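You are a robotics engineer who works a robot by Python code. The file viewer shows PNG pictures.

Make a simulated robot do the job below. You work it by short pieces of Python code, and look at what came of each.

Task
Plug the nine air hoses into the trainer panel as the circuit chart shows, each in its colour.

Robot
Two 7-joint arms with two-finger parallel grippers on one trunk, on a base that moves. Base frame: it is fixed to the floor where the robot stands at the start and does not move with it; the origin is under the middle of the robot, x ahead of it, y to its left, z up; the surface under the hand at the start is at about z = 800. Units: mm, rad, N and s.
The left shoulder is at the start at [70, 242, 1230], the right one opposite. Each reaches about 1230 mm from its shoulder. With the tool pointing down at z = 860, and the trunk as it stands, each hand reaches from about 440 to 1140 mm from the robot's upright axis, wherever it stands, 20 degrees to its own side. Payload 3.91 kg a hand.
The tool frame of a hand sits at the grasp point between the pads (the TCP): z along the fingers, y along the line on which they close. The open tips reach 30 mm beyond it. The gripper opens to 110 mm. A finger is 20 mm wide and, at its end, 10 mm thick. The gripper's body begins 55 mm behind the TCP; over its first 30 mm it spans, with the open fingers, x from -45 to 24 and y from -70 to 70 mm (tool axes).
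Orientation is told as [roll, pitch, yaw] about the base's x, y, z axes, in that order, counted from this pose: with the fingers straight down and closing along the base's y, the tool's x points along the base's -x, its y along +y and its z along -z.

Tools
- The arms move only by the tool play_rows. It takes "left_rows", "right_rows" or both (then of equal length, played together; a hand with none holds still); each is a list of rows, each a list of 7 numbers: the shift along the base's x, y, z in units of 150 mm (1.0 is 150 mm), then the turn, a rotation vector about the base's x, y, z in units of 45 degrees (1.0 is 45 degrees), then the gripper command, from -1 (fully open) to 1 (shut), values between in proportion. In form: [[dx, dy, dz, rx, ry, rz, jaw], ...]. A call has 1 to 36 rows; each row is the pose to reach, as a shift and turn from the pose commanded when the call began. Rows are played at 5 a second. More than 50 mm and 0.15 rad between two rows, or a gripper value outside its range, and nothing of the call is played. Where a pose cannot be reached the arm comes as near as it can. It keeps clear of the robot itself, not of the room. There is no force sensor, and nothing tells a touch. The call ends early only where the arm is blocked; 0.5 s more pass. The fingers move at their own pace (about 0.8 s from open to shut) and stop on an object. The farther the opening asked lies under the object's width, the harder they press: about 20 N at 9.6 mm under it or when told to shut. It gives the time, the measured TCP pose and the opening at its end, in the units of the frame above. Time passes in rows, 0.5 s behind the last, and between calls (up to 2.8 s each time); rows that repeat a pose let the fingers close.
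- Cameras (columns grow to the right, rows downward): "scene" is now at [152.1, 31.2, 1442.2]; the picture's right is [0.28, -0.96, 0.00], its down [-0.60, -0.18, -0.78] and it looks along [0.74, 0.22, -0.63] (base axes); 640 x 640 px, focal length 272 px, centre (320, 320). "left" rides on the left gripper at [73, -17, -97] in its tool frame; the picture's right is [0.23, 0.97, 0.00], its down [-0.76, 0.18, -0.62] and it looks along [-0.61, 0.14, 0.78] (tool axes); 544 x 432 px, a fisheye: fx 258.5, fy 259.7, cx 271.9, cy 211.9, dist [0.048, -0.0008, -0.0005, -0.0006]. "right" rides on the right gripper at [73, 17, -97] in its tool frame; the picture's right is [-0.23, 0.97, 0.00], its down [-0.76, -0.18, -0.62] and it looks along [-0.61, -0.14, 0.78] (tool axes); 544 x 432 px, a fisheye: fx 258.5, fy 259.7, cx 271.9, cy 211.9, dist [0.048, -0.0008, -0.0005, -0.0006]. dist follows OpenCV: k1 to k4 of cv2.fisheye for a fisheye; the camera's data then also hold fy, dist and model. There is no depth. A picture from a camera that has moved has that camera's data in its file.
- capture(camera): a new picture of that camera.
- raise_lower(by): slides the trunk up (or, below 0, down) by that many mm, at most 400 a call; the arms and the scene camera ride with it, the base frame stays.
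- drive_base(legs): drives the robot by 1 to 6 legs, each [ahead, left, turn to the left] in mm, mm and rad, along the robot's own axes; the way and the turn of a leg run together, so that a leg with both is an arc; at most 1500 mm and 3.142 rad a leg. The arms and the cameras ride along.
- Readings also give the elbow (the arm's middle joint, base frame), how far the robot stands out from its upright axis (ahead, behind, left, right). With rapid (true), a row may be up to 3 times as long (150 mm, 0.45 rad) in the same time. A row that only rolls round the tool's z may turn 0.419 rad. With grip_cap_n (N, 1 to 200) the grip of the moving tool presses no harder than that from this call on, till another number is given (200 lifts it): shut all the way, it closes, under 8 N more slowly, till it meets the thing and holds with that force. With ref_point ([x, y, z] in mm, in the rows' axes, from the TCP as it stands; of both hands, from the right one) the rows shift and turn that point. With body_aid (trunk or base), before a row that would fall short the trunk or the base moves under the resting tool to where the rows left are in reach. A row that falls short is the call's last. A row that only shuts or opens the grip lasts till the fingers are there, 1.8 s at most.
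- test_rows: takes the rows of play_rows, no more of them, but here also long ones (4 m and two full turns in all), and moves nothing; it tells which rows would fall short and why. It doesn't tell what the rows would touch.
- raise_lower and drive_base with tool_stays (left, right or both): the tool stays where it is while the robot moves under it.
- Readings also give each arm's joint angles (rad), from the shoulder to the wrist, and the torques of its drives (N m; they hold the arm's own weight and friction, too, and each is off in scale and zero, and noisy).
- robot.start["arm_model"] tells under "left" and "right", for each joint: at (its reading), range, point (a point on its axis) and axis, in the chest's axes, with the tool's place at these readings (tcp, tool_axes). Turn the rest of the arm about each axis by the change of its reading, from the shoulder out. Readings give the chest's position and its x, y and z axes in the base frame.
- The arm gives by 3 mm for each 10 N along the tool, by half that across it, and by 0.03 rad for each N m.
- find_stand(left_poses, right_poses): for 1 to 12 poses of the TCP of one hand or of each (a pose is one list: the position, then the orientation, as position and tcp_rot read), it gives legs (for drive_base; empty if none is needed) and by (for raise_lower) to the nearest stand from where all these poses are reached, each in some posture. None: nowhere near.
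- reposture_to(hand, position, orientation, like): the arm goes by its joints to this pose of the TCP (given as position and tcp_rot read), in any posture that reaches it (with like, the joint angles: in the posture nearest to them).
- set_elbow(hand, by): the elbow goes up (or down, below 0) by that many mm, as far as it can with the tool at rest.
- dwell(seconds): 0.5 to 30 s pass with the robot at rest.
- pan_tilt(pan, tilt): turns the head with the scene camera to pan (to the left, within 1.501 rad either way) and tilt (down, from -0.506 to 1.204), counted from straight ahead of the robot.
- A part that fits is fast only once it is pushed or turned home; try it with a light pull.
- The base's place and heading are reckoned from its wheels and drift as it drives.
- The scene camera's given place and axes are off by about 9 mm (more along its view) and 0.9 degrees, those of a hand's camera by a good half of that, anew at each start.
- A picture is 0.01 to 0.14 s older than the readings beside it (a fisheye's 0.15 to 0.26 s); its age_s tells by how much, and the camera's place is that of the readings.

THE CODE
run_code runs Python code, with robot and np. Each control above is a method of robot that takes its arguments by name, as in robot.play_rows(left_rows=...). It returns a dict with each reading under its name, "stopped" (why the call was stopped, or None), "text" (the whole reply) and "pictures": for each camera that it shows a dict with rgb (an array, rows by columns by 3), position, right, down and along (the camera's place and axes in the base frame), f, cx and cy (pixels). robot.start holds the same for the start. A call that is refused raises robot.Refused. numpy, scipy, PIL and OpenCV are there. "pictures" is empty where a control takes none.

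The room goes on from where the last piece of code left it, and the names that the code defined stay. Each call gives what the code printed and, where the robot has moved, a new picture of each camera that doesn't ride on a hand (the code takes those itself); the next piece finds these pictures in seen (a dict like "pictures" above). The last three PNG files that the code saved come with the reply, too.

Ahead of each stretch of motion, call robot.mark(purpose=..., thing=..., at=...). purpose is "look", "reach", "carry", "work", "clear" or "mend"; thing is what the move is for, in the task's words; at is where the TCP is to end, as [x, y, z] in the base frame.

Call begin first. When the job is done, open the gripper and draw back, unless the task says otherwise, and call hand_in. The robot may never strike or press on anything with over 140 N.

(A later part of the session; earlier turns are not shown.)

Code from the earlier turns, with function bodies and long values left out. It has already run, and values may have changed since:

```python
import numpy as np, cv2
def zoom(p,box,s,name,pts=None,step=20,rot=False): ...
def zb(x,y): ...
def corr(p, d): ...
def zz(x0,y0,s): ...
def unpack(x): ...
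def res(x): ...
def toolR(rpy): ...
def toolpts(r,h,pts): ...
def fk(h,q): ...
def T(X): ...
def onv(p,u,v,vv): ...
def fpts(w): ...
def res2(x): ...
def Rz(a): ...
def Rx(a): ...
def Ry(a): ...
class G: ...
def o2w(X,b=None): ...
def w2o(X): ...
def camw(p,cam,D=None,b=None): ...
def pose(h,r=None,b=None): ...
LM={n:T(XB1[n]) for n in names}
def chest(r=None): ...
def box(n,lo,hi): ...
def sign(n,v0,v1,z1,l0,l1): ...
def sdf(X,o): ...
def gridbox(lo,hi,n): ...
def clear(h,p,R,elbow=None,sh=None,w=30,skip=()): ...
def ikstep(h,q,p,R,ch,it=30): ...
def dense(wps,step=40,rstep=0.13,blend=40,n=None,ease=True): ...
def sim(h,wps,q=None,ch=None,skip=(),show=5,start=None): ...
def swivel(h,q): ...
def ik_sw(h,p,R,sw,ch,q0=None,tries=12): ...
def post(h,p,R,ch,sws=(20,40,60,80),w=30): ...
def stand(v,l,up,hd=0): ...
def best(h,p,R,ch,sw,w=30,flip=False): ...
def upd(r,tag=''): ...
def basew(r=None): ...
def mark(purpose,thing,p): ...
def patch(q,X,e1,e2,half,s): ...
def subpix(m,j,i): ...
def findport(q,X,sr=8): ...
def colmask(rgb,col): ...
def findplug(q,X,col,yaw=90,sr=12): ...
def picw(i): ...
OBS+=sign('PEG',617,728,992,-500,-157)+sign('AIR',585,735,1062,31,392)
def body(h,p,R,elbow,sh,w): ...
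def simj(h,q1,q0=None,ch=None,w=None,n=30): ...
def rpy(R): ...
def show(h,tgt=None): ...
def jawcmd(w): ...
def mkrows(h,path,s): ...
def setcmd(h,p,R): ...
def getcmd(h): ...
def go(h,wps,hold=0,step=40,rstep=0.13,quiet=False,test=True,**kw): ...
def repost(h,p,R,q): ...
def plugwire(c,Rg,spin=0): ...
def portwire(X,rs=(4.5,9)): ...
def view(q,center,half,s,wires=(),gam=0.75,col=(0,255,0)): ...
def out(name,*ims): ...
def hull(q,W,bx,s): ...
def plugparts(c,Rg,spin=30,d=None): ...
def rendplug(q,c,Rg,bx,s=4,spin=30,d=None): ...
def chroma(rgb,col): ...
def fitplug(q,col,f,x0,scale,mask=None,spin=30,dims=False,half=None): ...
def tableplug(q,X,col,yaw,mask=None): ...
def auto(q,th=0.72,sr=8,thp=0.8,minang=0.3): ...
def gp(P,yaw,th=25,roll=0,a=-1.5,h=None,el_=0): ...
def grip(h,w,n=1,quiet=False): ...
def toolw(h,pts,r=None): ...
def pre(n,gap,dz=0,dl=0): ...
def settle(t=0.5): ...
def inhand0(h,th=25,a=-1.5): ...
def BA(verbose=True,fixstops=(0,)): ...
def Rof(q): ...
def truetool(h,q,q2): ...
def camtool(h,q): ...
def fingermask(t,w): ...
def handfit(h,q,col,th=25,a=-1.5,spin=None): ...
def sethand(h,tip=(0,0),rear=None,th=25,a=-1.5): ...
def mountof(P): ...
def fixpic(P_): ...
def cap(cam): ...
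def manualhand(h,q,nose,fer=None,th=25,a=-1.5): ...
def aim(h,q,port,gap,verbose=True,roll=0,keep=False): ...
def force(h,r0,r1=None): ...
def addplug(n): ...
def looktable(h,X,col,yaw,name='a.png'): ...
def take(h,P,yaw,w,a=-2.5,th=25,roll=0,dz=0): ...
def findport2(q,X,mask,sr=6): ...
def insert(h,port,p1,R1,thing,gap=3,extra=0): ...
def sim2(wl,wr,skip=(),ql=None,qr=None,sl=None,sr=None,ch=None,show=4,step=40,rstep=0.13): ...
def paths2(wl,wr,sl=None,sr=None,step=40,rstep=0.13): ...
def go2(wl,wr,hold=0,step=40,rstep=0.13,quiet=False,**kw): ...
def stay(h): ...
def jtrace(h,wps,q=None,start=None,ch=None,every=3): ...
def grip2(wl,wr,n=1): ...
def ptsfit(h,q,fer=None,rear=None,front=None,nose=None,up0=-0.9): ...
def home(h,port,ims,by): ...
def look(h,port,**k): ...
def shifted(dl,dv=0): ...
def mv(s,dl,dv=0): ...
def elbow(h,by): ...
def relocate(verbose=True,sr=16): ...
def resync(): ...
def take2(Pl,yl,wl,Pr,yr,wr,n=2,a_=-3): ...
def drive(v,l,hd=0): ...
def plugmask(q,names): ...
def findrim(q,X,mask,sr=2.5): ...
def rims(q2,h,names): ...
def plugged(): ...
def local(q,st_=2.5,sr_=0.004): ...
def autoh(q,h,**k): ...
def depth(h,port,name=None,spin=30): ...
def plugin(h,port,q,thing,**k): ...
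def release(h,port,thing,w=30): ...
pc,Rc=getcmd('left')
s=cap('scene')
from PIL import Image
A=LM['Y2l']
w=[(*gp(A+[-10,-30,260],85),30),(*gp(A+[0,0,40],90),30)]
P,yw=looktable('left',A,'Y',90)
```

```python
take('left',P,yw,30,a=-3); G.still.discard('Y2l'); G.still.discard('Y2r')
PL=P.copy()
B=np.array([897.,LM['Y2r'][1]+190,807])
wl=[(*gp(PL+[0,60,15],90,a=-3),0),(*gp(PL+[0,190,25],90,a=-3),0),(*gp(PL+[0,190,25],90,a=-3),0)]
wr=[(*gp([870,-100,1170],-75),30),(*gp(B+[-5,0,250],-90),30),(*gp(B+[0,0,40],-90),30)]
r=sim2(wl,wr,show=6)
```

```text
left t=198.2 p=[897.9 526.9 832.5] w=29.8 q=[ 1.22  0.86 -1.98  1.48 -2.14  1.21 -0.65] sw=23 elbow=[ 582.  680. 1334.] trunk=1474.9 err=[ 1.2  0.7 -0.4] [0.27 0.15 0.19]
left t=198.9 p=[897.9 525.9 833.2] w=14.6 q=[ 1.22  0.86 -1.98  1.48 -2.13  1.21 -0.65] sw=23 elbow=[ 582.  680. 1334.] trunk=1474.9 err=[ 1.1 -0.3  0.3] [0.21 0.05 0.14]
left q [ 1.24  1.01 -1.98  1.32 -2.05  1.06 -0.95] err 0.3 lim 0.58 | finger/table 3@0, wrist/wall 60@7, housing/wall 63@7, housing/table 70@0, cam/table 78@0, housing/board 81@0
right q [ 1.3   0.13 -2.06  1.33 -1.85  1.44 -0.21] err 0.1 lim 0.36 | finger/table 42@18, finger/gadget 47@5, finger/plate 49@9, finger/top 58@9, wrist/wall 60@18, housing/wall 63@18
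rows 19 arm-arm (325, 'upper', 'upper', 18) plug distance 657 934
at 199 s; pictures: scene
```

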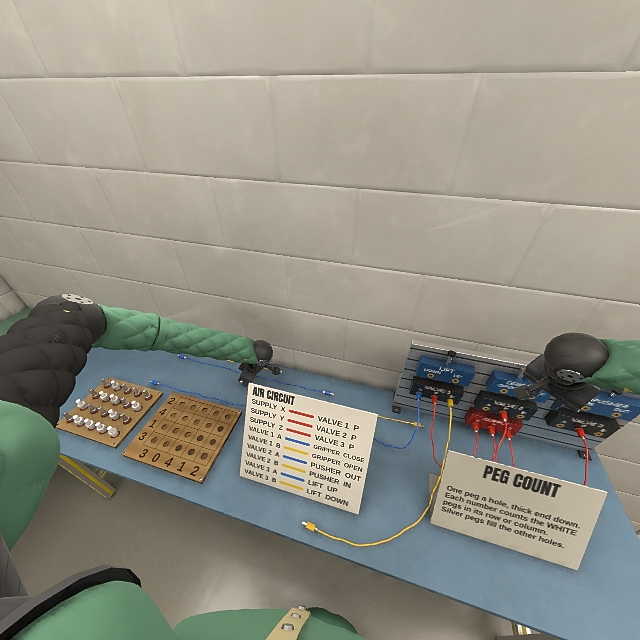

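```python
mark('carry','yellow air hose',wl[-1][0])
go2(wl,wr,hold=2); resync()
q=cap('right'); 
full=cv2.resize(np.clip(255*(q['rgb']/255.)**0.75,0,255).astype(np.uint8),(1088,864),interpolation=cv2.INTER_CUBIC)
out('b.png',full)
P,yw=looktable('right',B,'Y',-90)
```

```text
left t=203.9 p=[895.9 718.7 858. ] w=14.6 q=[ 1.26  1.03 -2.    1.36 -2.08  1.08 -0.92] sw=28 elbow=[ 522.  735. 1366.] trunk=1474.1 err=[-0.9  2.5  0.1] [ 0.21  0.05 -0.15]
right t=203.9 p=[896.4  83.4 872.9] w=29.7 q=[ 1.31  0.15 -2.06  1.37 -1.85  1.44 -0.19] sw=16 elbow=[ 750. -241. 1320.] trunk=1474.1 err=[-0.6  0.  -0. ] [-0.27  0.   -0.14]
plug [896.6  74.5 807. ] yaw -90.0 cost 0.48 moved [-0.4  5.3  0. ]
at 204 s; pictures: scene, b.png, a.png
```

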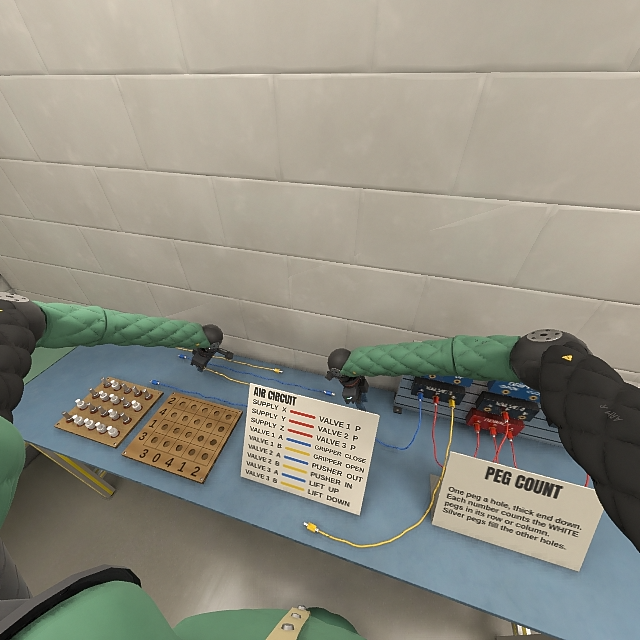

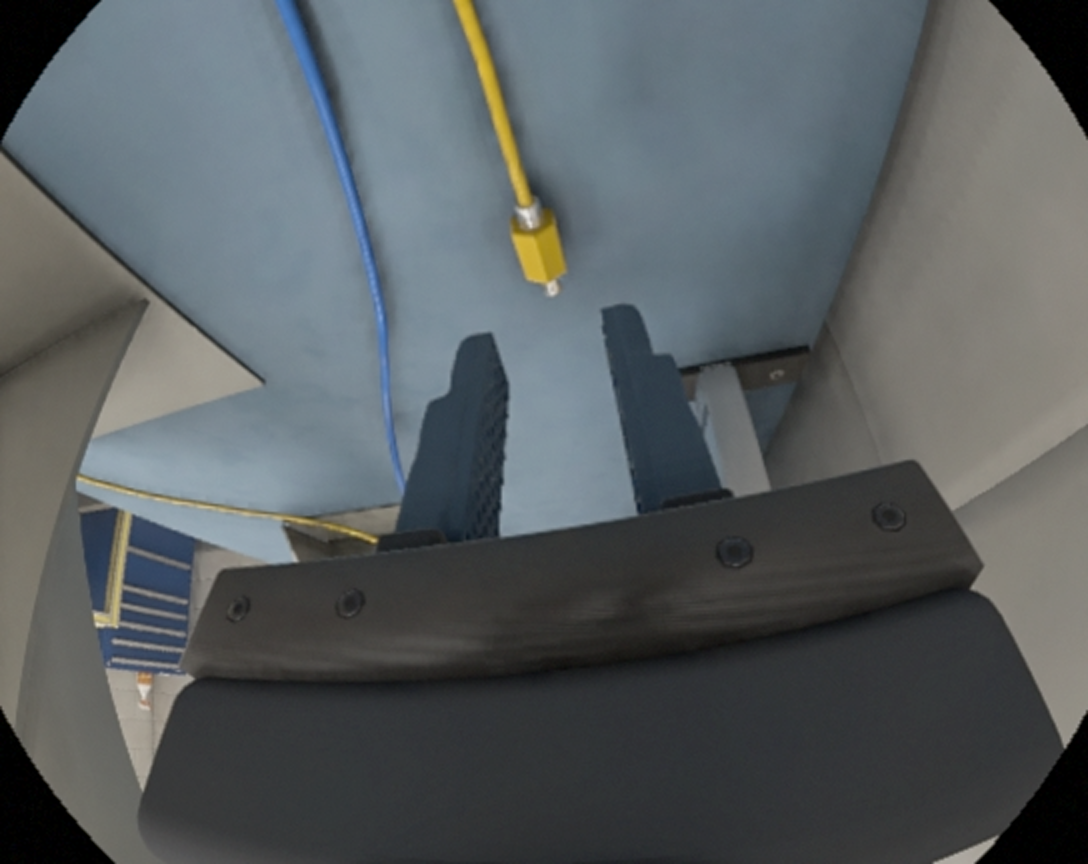

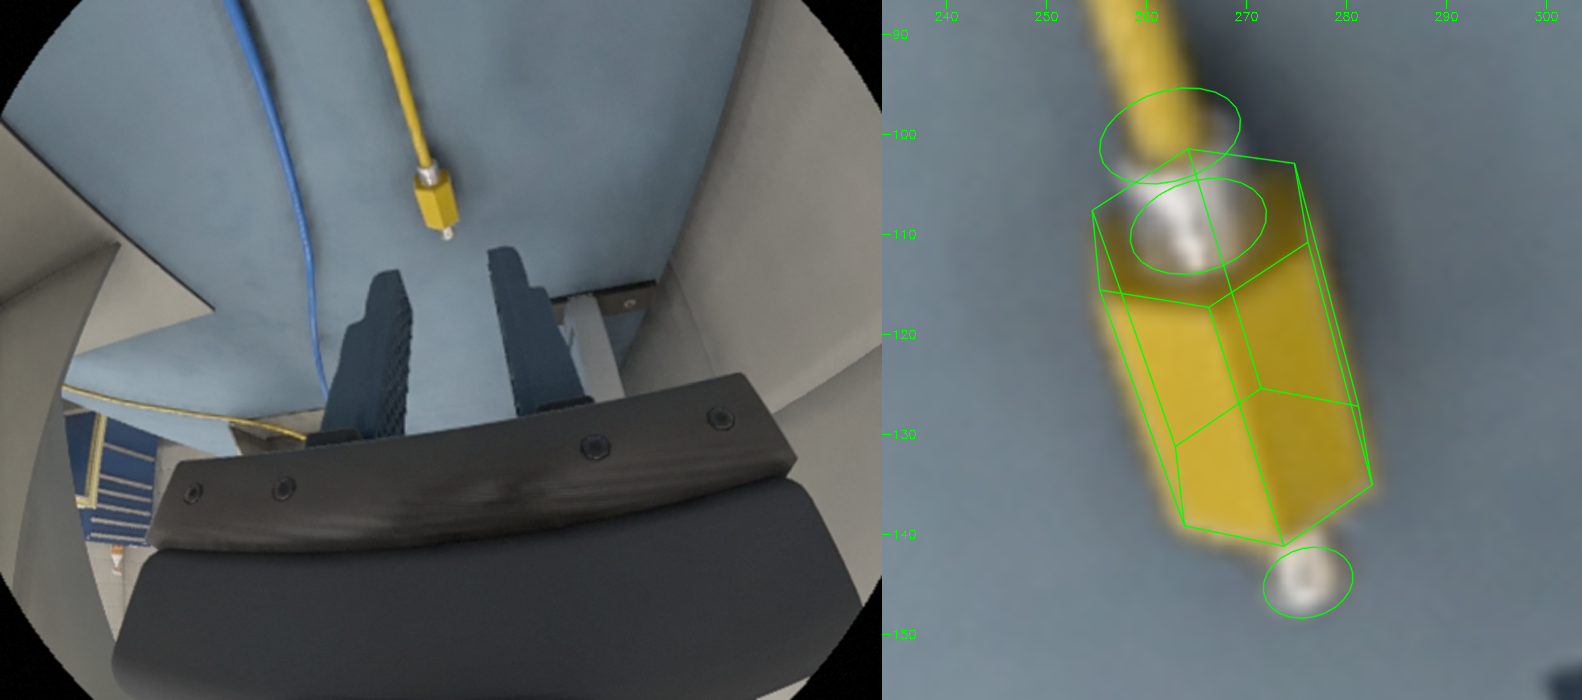

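```python
mark('reach','yellow air hose',gp(P,yw,a=-3)[0])
take('right',P,yw,30,a=-3)
PR=P.copy()
def W_(P,yaw,w=0,s=None,**k):
    g=gp(np.asarray(P,float),yaw,**k); return (*g,w) if s is None else (*g,w,s)
wl=[W_([890,690,1000],85),W_([870,560,1150],65),W_([855,200,1150],40)]
wr=[W_([890,90,1000],-85),W_([860,-10,1170],-65),W_([850,-340,1150],-40)]
wl2=[W_(pre('LD',40,60,20),10),W_(pre('LD',30,15),0),W_(pre('LD',24),0),W_(pre('LD',11,0,1),0,s=.5)]
wr2=[W_(pre('3B',40,120,15),-10),W_(pre('3B',32,40),0),W_(pre('3B',24),0),W_(pre('3B',11,0,1),0,s=.5)]
r=sim2(wl+wl2,wr+wr2,show=7)
```

```text
right t=204.8 p=[896.9  89.1 832.3] w=29.7 q=[ 1.26  0.11 -2.07  1.29 -1.87  1.41 -0.21] sw=15 elbow=[ 747. -225. 1293.] trunk=1474.2 err=[ 0.3 -1.1 -0.6] [-0.27  0.   -0.13]
right t=205.3 p=[897.1  88.9 831.9] w=14.7 q=[ 1.26  0.11 -2.07  1.28 -1.87  1.41 -0.21] sw=15 elbow=[ 744. -220. 1295.] trunk=1474.1 err=[ 0.6 -1.3 -1. ] [-0.38  0.1  -0.17]
left q [ 1.47  0.19 -1.91  1.75 -2.2   1.28 -1.4 ] err 0.2 lim 0.38 | finger/top 25@31, housing/gadget 33@31, finger/table 39@0, finger/gadget 46@31, finger/valve 54@31, housing/top 54@31, finger/plate 56@31
right q [ 1.67  1.27 -2.38  1.66 -1.96  0.48 -2.47] err 0.1 lim 0.19 | finger/table 15@0, finger/plug3P 21@31, finger/valve 27@31, housing/top 31@31, finger/top 52@27, housing/gadget 53@31, housing/valve 55@31
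rows 32 arm-arm (271, 'cam', 'cam', 11) plug distance 488 646
at 205 s; pictures: scene
```

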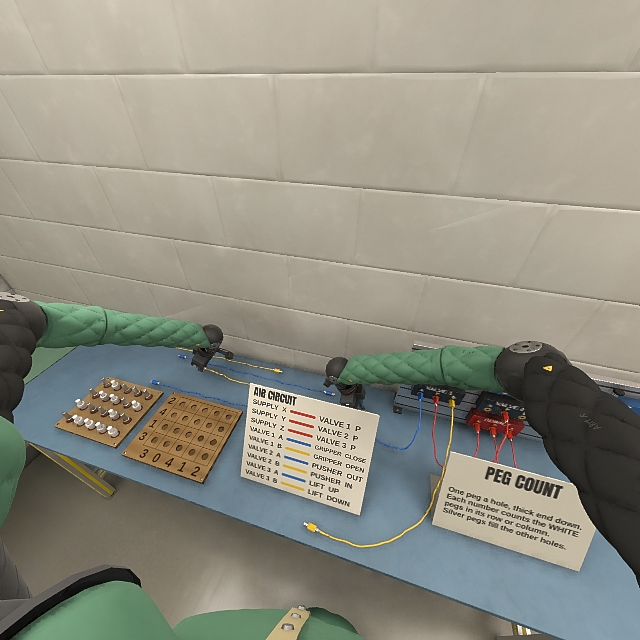

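```python
mark('carry','yellow air hose',wr2[-1][0])
go2(wl+wl2[:1],wr+wr2[:1])
s=cap('scene'); ql=cap('left'); qr=cap('right')
zoom(s,(330,270,640,560),4,'a.png'); out('b.png',ql['rgb'],qr['rgb'])
```

```text
left t=212.1 p=[ 846.9  -91.1 1124.9] w=14.6 q=[ 1.52  0.24 -1.85  1.88 -2.14  1.44 -1.21] sw=9 elbow=[ 766.  381. 1440.] trunk=1476.3 err=[-0.9  0.3  1.6] [-0.24  0.15 -0.03]
right t=212.1 p=[ 846.4 -574.8 1087.7] w=14.7 q=[ 1.69  1.45 -2.11  1.9  -2.06  0.83 -2.3 ] sw=16 elbow=[ 333. -728. 1467.] trunk=1476.3 err=[ 1.  -0.4 -0.6] [ 0.22  0.04 -0.18]
at 212 s; pictures: scene, a.png, b.png
```

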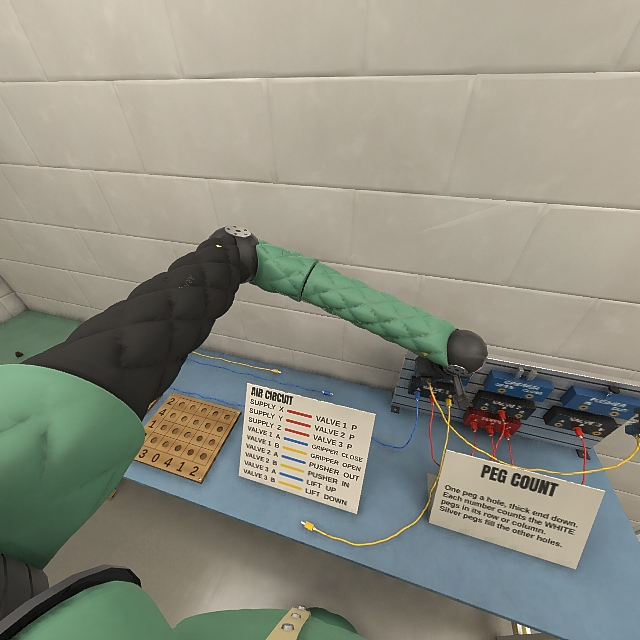

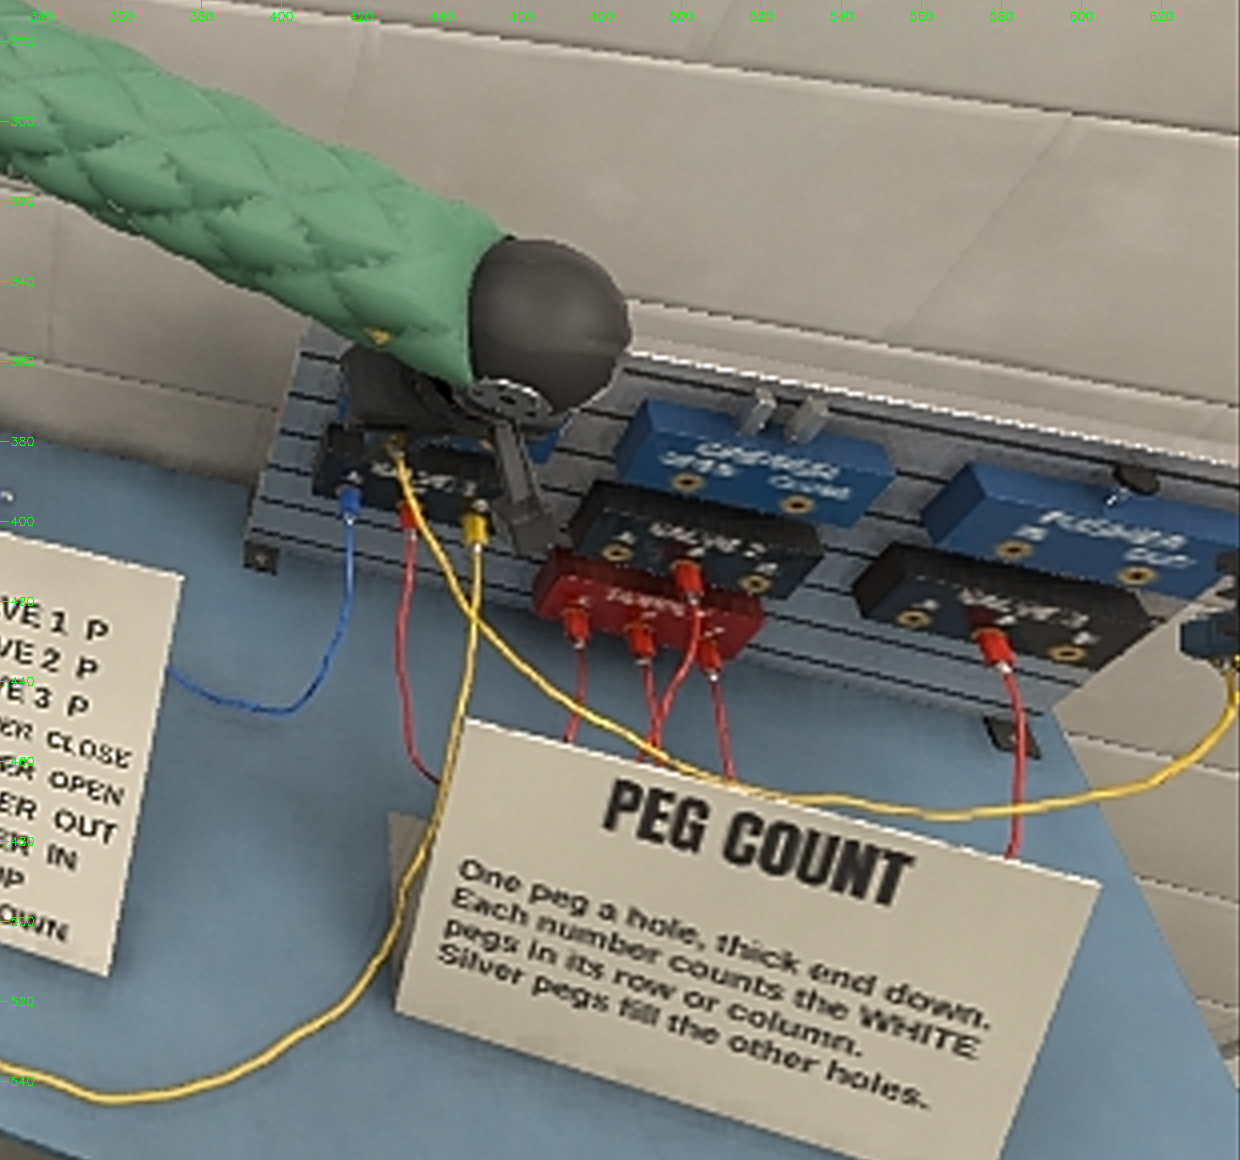

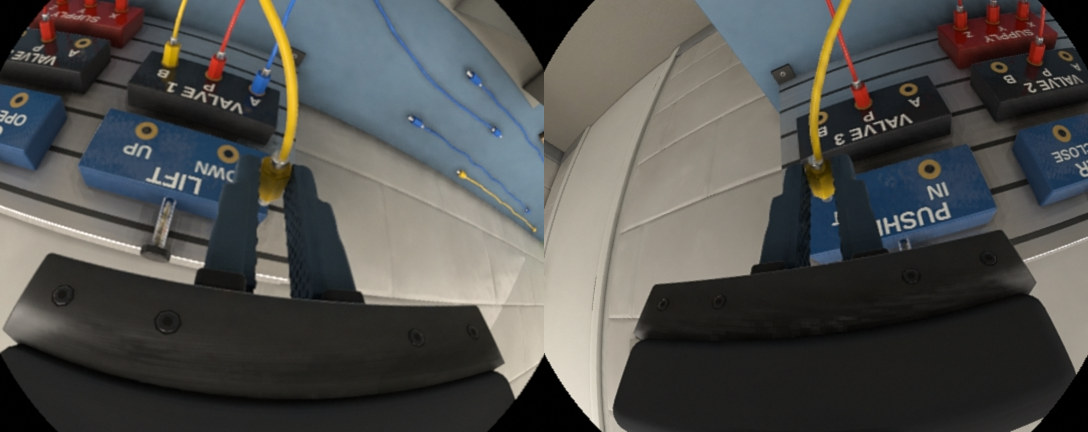

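```python
go2(wl2[1:],wr2[1:],hold=3); resync()
sethand('left',(0.2,-0.6),a=-3.5); sethand('right',(-0.4,-0.8),a=-2.5)
p1,R1,qR=look('right','3B')
```

```text
left t=214.7 p=[ 876.6 -107.5 1064.1] w=14.6 q=[ 1.47  0.21 -1.91  1.78 -2.22  1.28 -1.39] sw=10 elbow=[ 766.  369. 1410.] trunk=1475.9 err=[0.  0.5 0.8] [-0.05 -0.15 -0.15]
right t=214.7 p=[ 872.5 -592.2  968. ] w=14.7 q=[ 1.5   1.32 -2.14  1.68 -2.    0.55 -2.49] sw=26 elbow=[ 398. -710. 1447.] trunk=1475.9 err=[-1.7 -1.3 -0.3] [ 0.16  0.02 -0.  ]
right 98 2B:0.99/1.0[-0.   1.3] 3A:0.98/1.0[0.3 1.5] 3B:0.98/0.4[0.7 1.7]
6 ports rms 0.06; seen-cmd [-2.4 -1.5 -1.7] [0.2 0.1 0. ]; tip-port [-12.4  -0.8  -2.6]; axis deg [ 0.  -0.1]
at 215 s; pictures: scene, a.png
```

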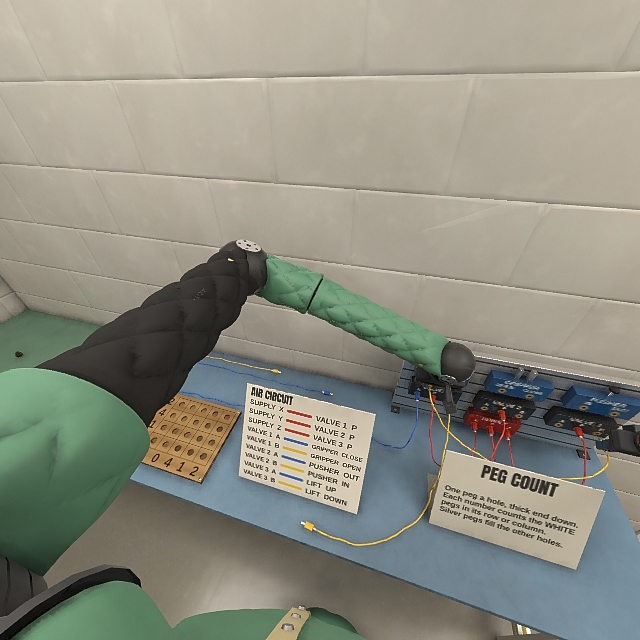

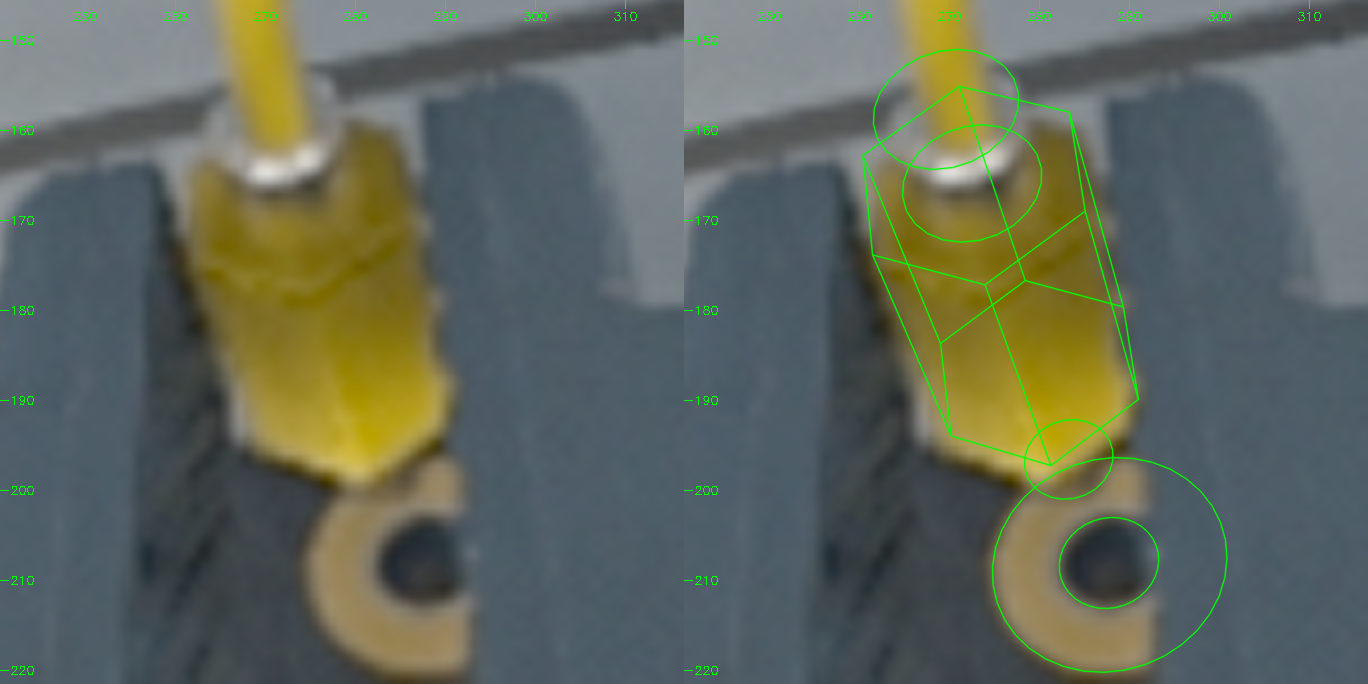

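```python
ptsfit('right',qR,(271.3,166),(274.3,178.5),(280.5,199.4),None)
p1,R1,qR=look('right','3B',q=qR,spin=G.spin,name='b.png')
out('a.png',view(qR,(280,190),20,22,gam=0.6))
```

```text
fwd,side,up,yaw,pitch,spin [ 4.  -0.4 -0.4 -0.7  0.7  2.7] cost 1.5
right 98 2B:0.99/1.0[-0.   1.3] 3A:0.98/1.0[0.3 1.5] 3B:0.98/0.4[0.7 1.7]
6 ports rms 0.06; seen-cmd [-2.4 -1.5 -1.7] [0.2 0.1 0. ]; tip-port [-11.   -1.1  -1.9]; axis deg [-0.6  0.6]
at 215 s; pictures: b.png, a.png
```

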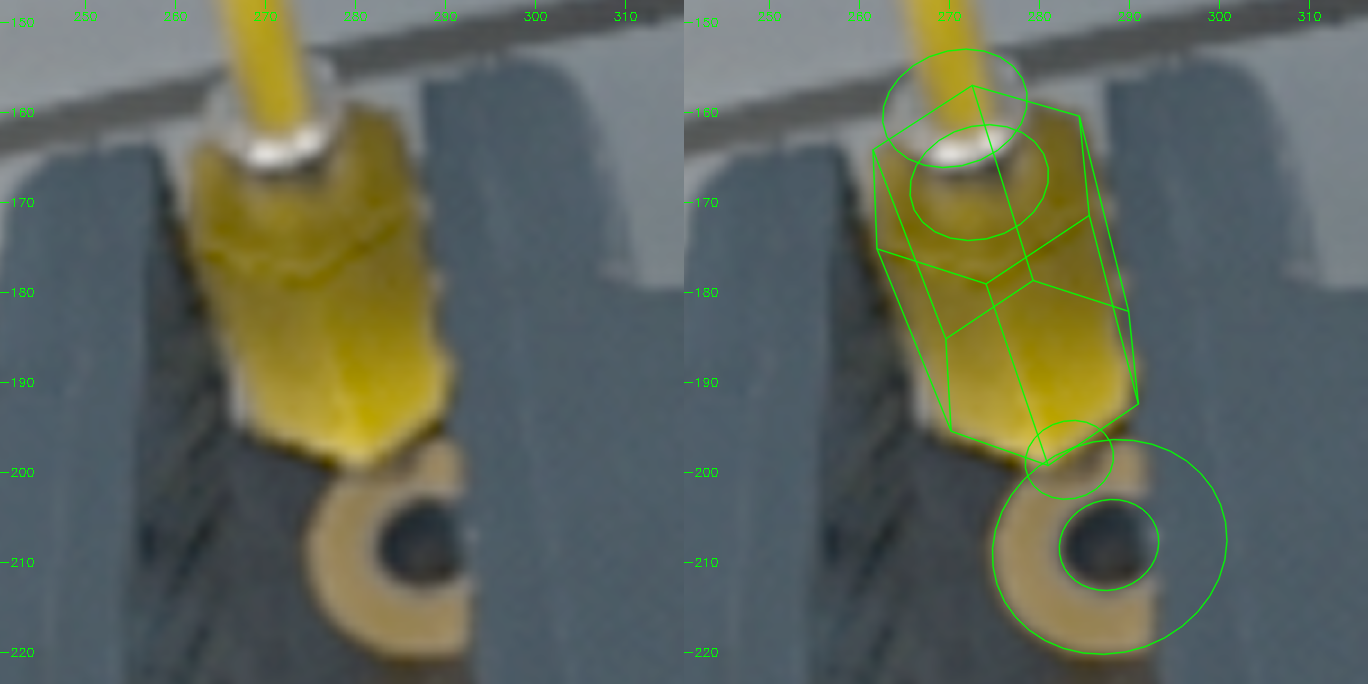

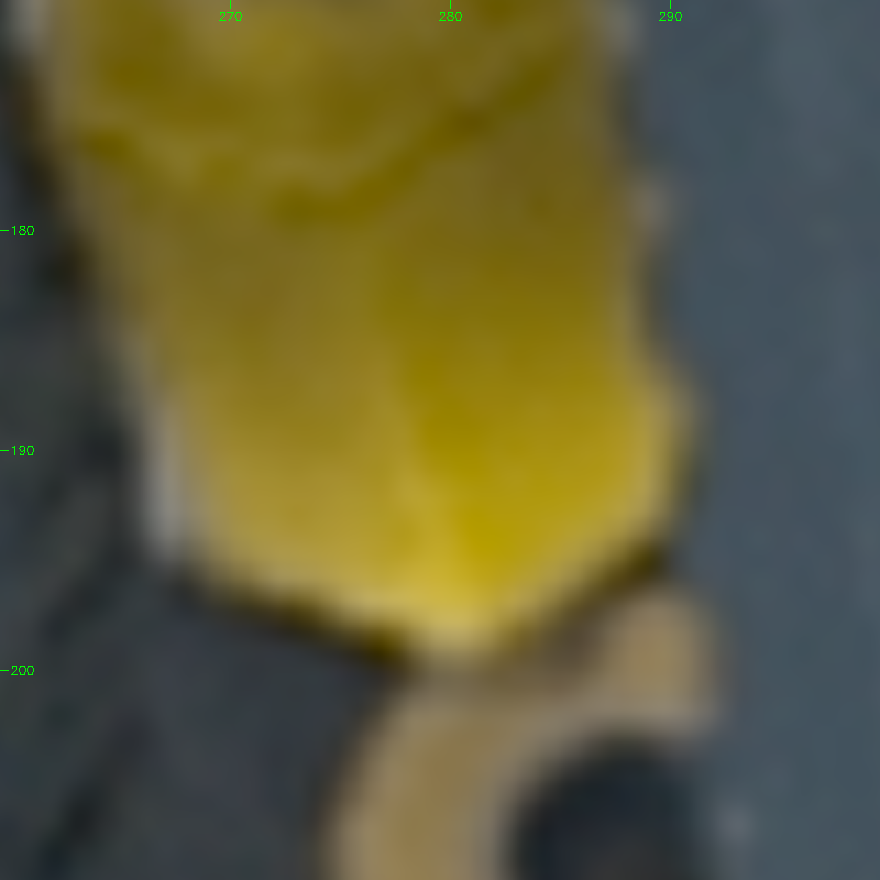

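```python
ok=plugin('right','3B',qR,'yellow air hose'); print(ok)
```

```text
right 98 2B:0.99/1.0[-0.   1.3] 3A:0.98/1.0[0.3 1.5] 3B:0.98/0.4[0.7 1.7]
6 ports rms 0.06; seen-cmd [-2.4 -1.5 -1.7] [0.2 0.1 0. ]; tip-port [-11.   -1.1  -1.9]; axis deg [-0.6  0.6]
right 99 2B:0.99/1.0[-0.6  1.3] 3A:0.98/1.0[0.6 1.4]
5 ports rms 0.06; seen-cmd [-2.3 -0.8 -0.1] [-0.1 -0.1 -0.4]; tip-port [-2.9  0.3  1.8]; axis deg [-0.7  0.2]
right 100 2B:0.99/1.0[0.  1.4] 3A:0.98/1.0[0.7 1.6] 3B:0.98/0.3[1.9 1.7]
6 ports rms 0.06; seen-cmd [-1.9 -0.6 -0.2] [-0.1 -0.1 -0.4]; tip-port [-2.6  0.2 -0.1]; axis deg [-0.7  0.2]
5 ports rms 0.06; seen-cmd [-3.7 -0.8 -0.4] [ 0.   0.1 -0.2]; tip-port [ 7.2 -0.  -0.4]; axis deg [-0.5  0.1]
  force [ 6.1 -2.1 -3. ]
4 ports rms 0.06; seen-cmd [-7.9 -1.1 -0.2] [ 0.2  0.9 -0.2]; tip-port [14.1 -0.2 -0.7]; axis deg [-0.5 -0.8]
  force [17.5 -3.1 -3.1]
4 ports rms 0.06; seen-cmd [-0.4 -1.  -0.8] [ 0.1 -0.2 -0.2]; tip-port [14.  -0.2 -0.6]; axis deg [-0.5  0.3]
  pull [-1.7 -0.8 -1. ] moved -0.06 w 14.4
True
at 221 s; pictures: scene, b.png, a.png
```

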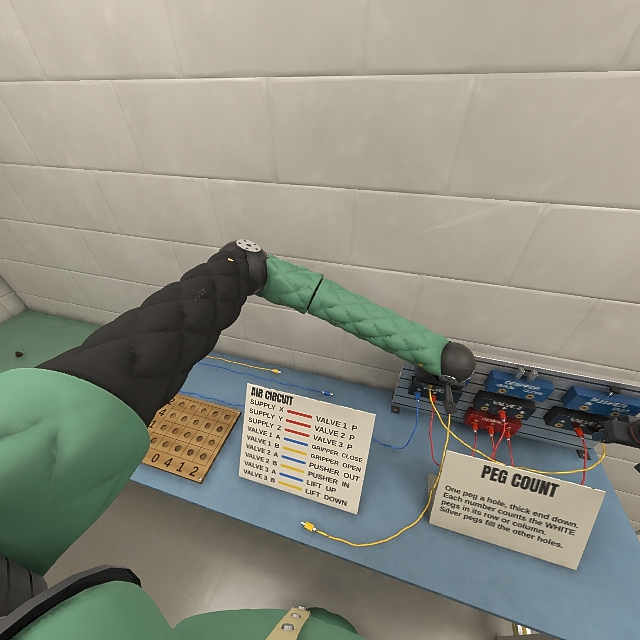

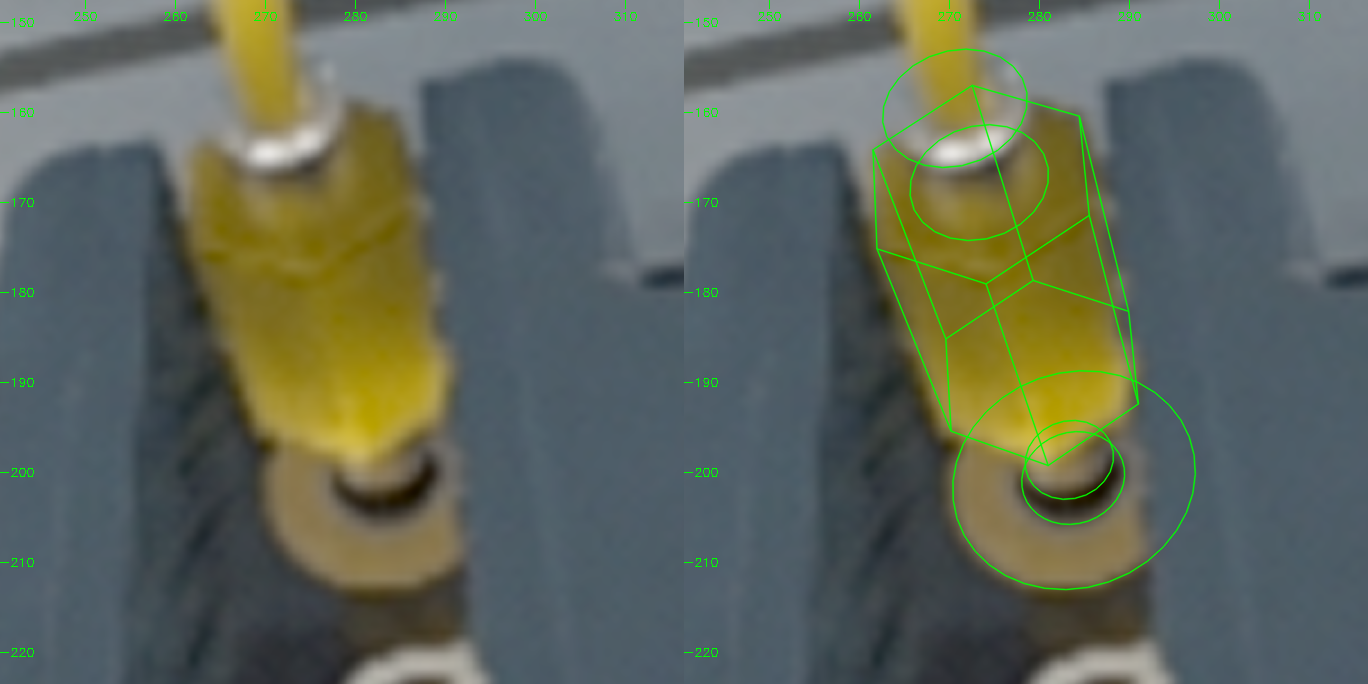

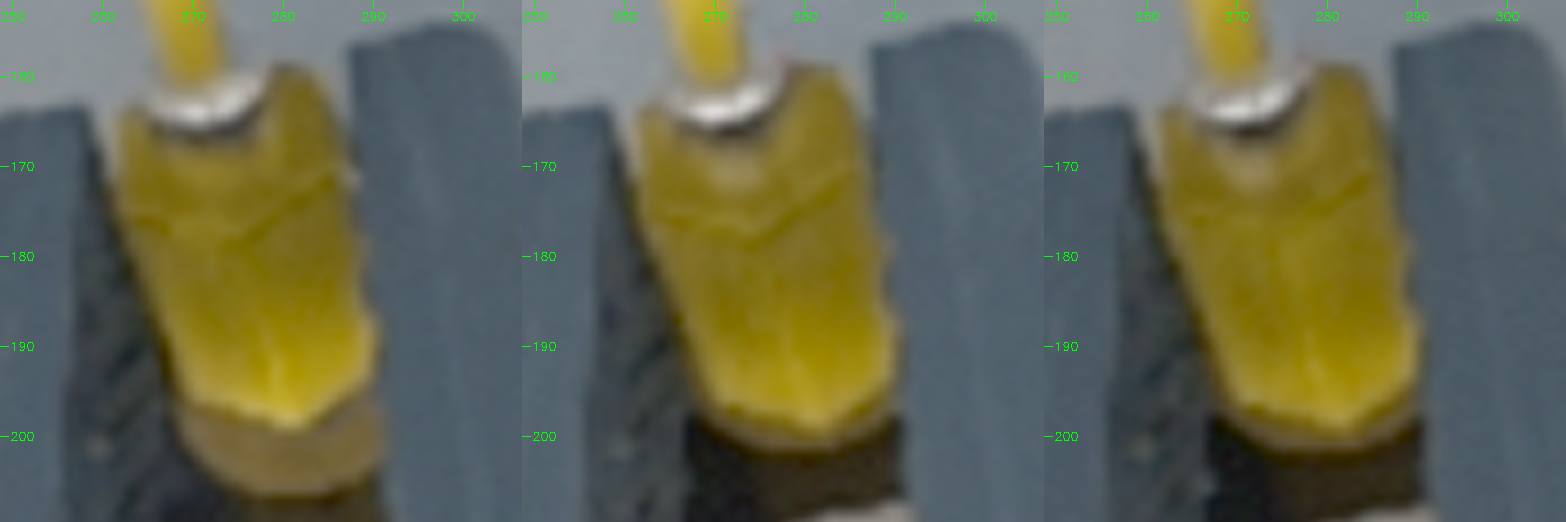

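```python
release('right','3B','yellow air hose')
p1,R1,qL=look('left','LD')
```

```text
rims ['Z', '3B'] ports ['2B', '3A']
left 105 2A:0.97/1.0[4.  2.6] LD:0.98/0.3[2.  1.1] LU:0.99/1.0[2.8 1.3]
6 ports rms 0.12; seen-cmd [-0.8 -1.7  1.1] [ 0.1  0.  -0.1]; tip-port [-9.8 -0.5  0.5]; axis deg [-0.1 -0. ]
at 222 s; pictures: scene, c.png, a.png
```

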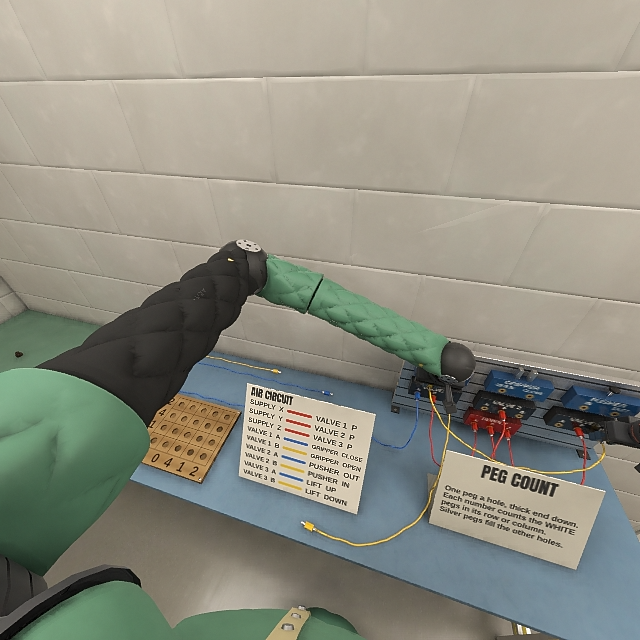

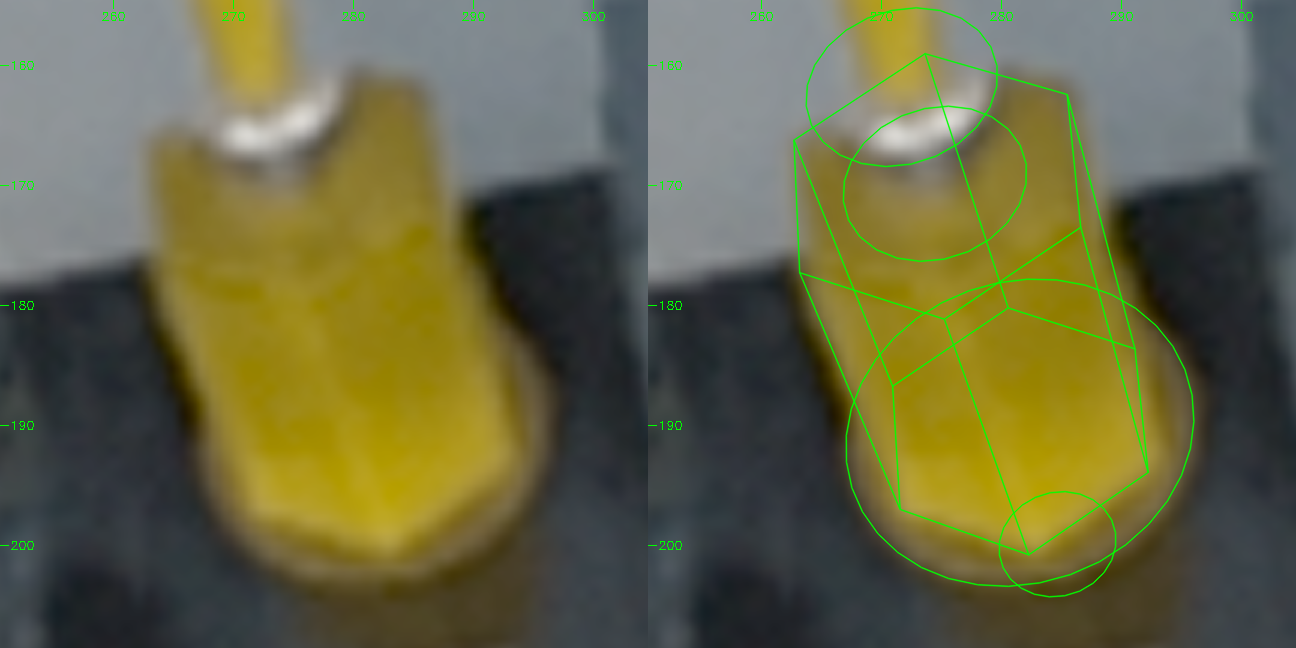

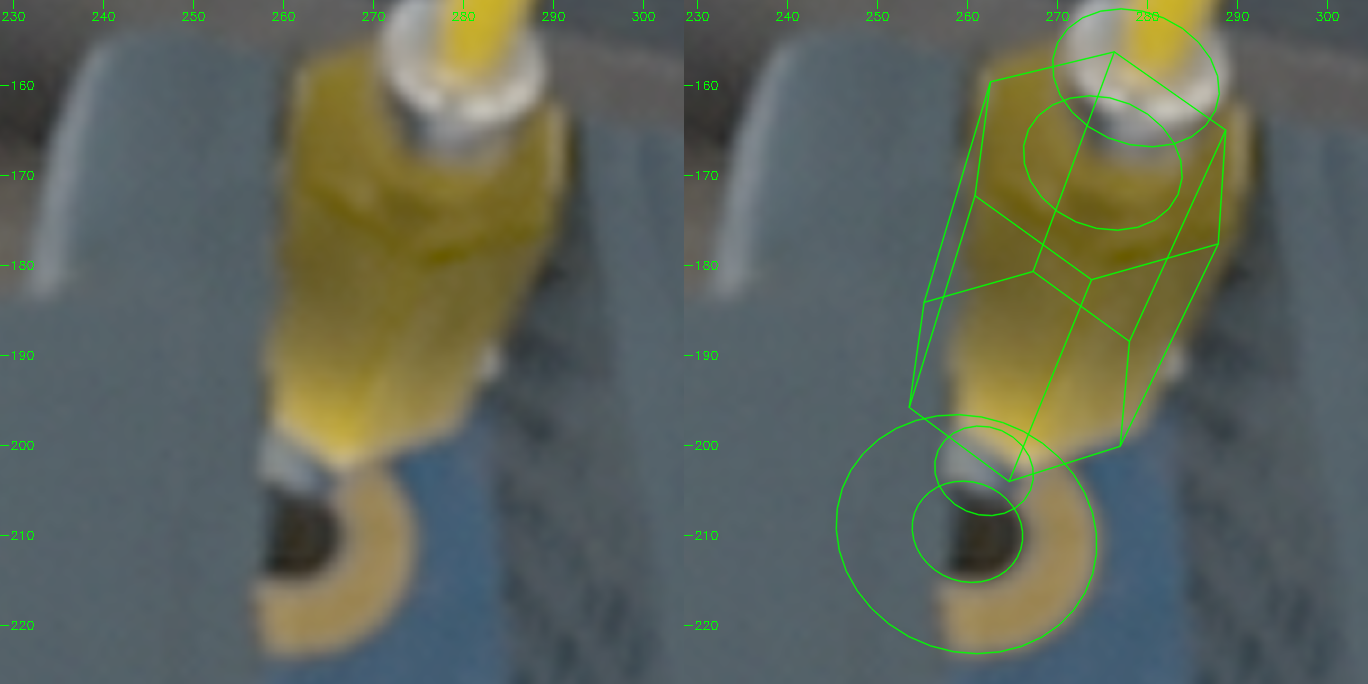

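```python
ptsfit('left',qL,(279.3,164.6),(276,179.6),(266.7,202.6),(263.6,205.9))
ok=plugin('left','LD',qL,'yellow air hose'); print(ok)
```

```text
fwd,side,up,yaw,pitch,spin [ 1.6  0.3 -0.5  0.4 -0.5 -4.1] cost 1.7
left 105 2A:0.97/1.0[4.  2.6] LD:0.98/0.3[2.  1.1] LU:0.99/1.0[2.8 1.3]
6 ports rms 0.12; seen-cmd [-0.8 -1.7  1.1] [ 0.1  0.  -0.1]; tip-port [-11.7  -0.2   0.3]; axis deg [ 0.3 -0.5]
5 ports rms 0.13; seen-cmd [-3.8 -1.5  1.5] [ 0.4  0.3 -0. ]; tip-port [5.9 0.5 0.3]; axis deg [-0.2 -0.3]
  force [5.3 1.3 0.7]
code78:22: RuntimeWarning: divide by zero encountered in divide
  o=0.5*(1+erf((9.2-r)/sg)); c=np.corrcoef(o,m[k])[0,1]; return 1-c
4 ports rms 0.06; seen-cmd [-8.3 -1.7  2.1] [0.5 1.  0. ]; tip-port [12.6  0.3  0.4]; axis deg [-0.1 -0.9]
  force [22.8 -3.7  0.2]
4 ports rms 0.05; seen-cmd [ 0.4 -1.3  1.5] [ 0.  -0.3 -0. ]; tip-port [12.3  0.5  0.6]; axis deg [-0.2  0.3]
  pull [-5.7  1.5 -2.7] moved -0.3 w 14.9
True
at 227 s; pictures: scene, b.png, a.png
```

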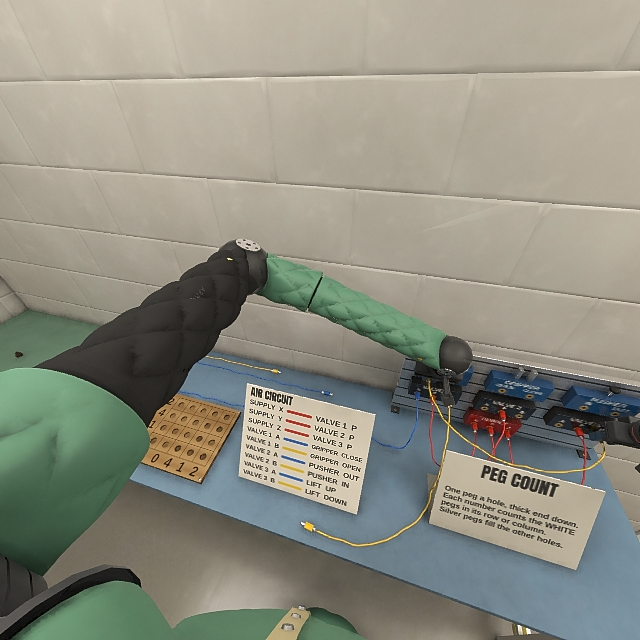

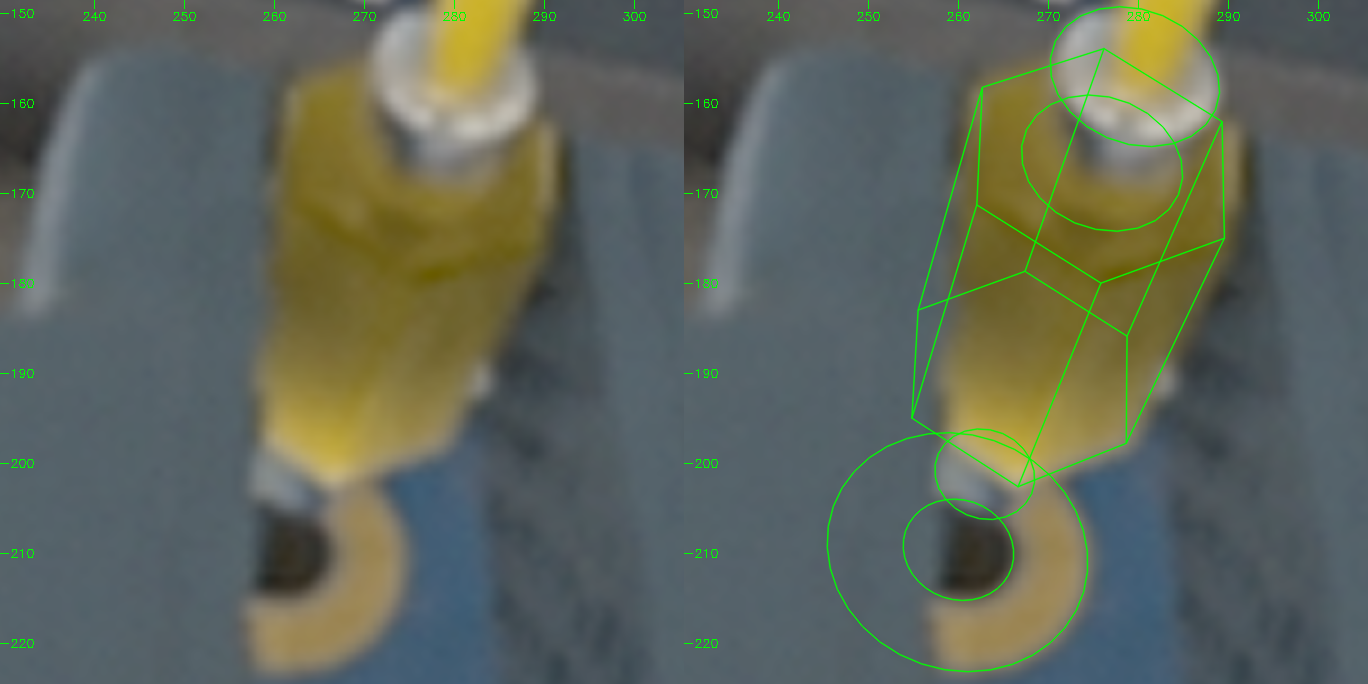

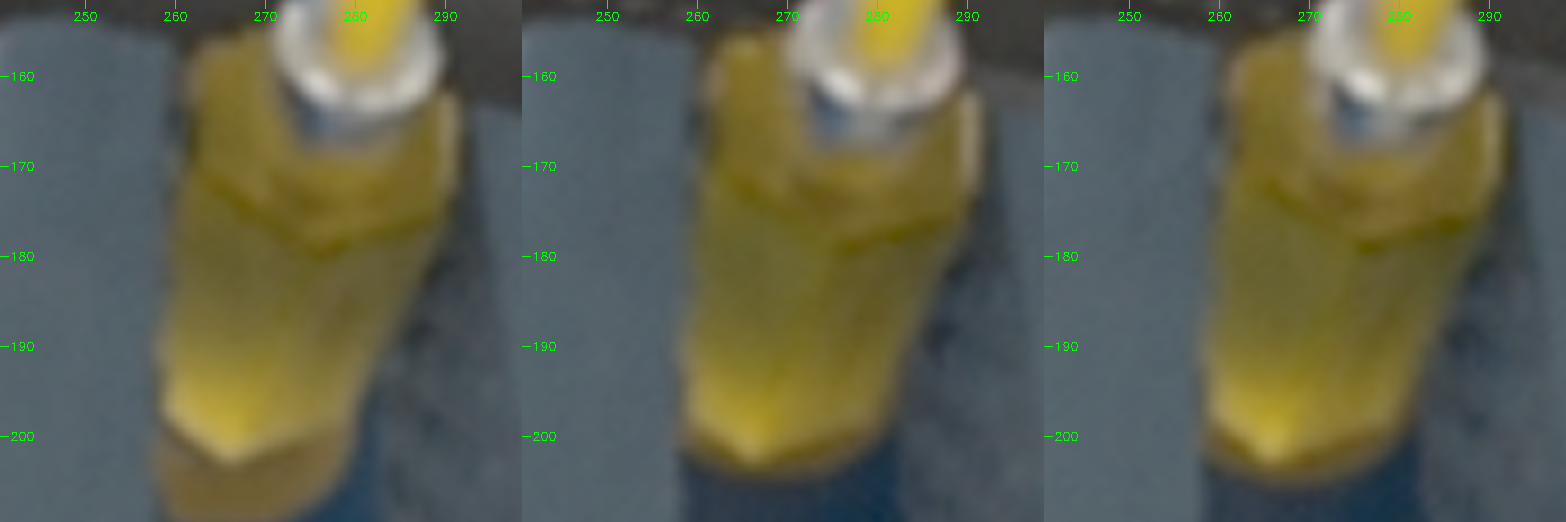

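```python
release('left','LD','yellow air hose')
def back(h,d=45,w=30):
    pc,Rc=getcmd(h); return (pc-d*Rc[:,2],Rc,w)
A=LM['B3l']+[-1,2,0]; B=LM['B3r']+[-1,3,0]
wl=[back('left'),W_([850,-60,1150],15,30),W_([870,400,1170],65,34),W_(A+[-40,-60,220],88,38),W_(A+[-12,0,90],90,38),W_(A+[-7,0,40],90,38)]
wr=[back('right'),W_([830,-560,1130],-10,30),W_([850,-220,1180],-55,34),W_(B+[-40,-20,260],-88,38),W_(B+[-12,0,100],-90,38),W_(B+[-7,0,40],-90,38)]
r=sim2(wl,wr,show=8,step=48)
sim2([W_(A+[-7,0,0],90,38)],[W_(B+[-7,0,0],-90,38)],ql=r[0],qr=r[1],sl=r[2],sr=r[3],show=8);
print([o[0] if isinstance(o,tuple) else o for o in OBS][:3])
```

```text
rims ['1P', '1B', '2P', 'LD'] ports ['2A', 'LU']
left q [ 1.2   0.97 -1.95  0.94 -1.86  0.94 -1.31] err 0.2 lim 0.41 | finger/plugLD 5@0, finger/top 9@0, wrist/wall 18@28, housing/wall 21@28, housing/gadget 21@0, finger/gadget 26@0, flange/wall 39@28, finger/plate 40@0
right q [ 1.18 -0.14 -1.9   0.93 -1.91  1.54 -0.36] err 0.3 lim 0.24 | finger/plug3B 6@0, finger/valve 11@0, finger/plug3P 13@0, housing/top 14@0, wrist/wall 25@28, housing/wall 28@28, housing/gadget 31@0, finger/top 35@1
rows 29 arm-arm (305, 'wrist', 'wrist', 22) plug distance 492 652
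left q [ 1.14  0.91 -1.94  0.85 -1.82  0.89 -1.34] err 0.0 lim 0.63 | finger/table 3@0, wrist/wall 18@0, housing/wall 21@0, flange/wall 39@0, cam/wall 45@0, finger/wall 47@0, forearm/wall 66@0, housing/table 70@0
right q [ 1.13 -0.17 -1.92  0.83 -1.93  1.5  -0.39] err 0.0 lim 0.23 | finger/table 3@0, wrist/wall 25@0, housing/wall 28@0, flange/wall 46@0, forearm/AIR 46@0, cam/wall 52@0, finger/wall 54@0, forearm/wall 59@0
rows 1 arm-arm (312, 'upper', 'upper', 0) plug distance 652 652
['table', 'wall', 'plate']
at 228 s; pictures: scene, c.png
```

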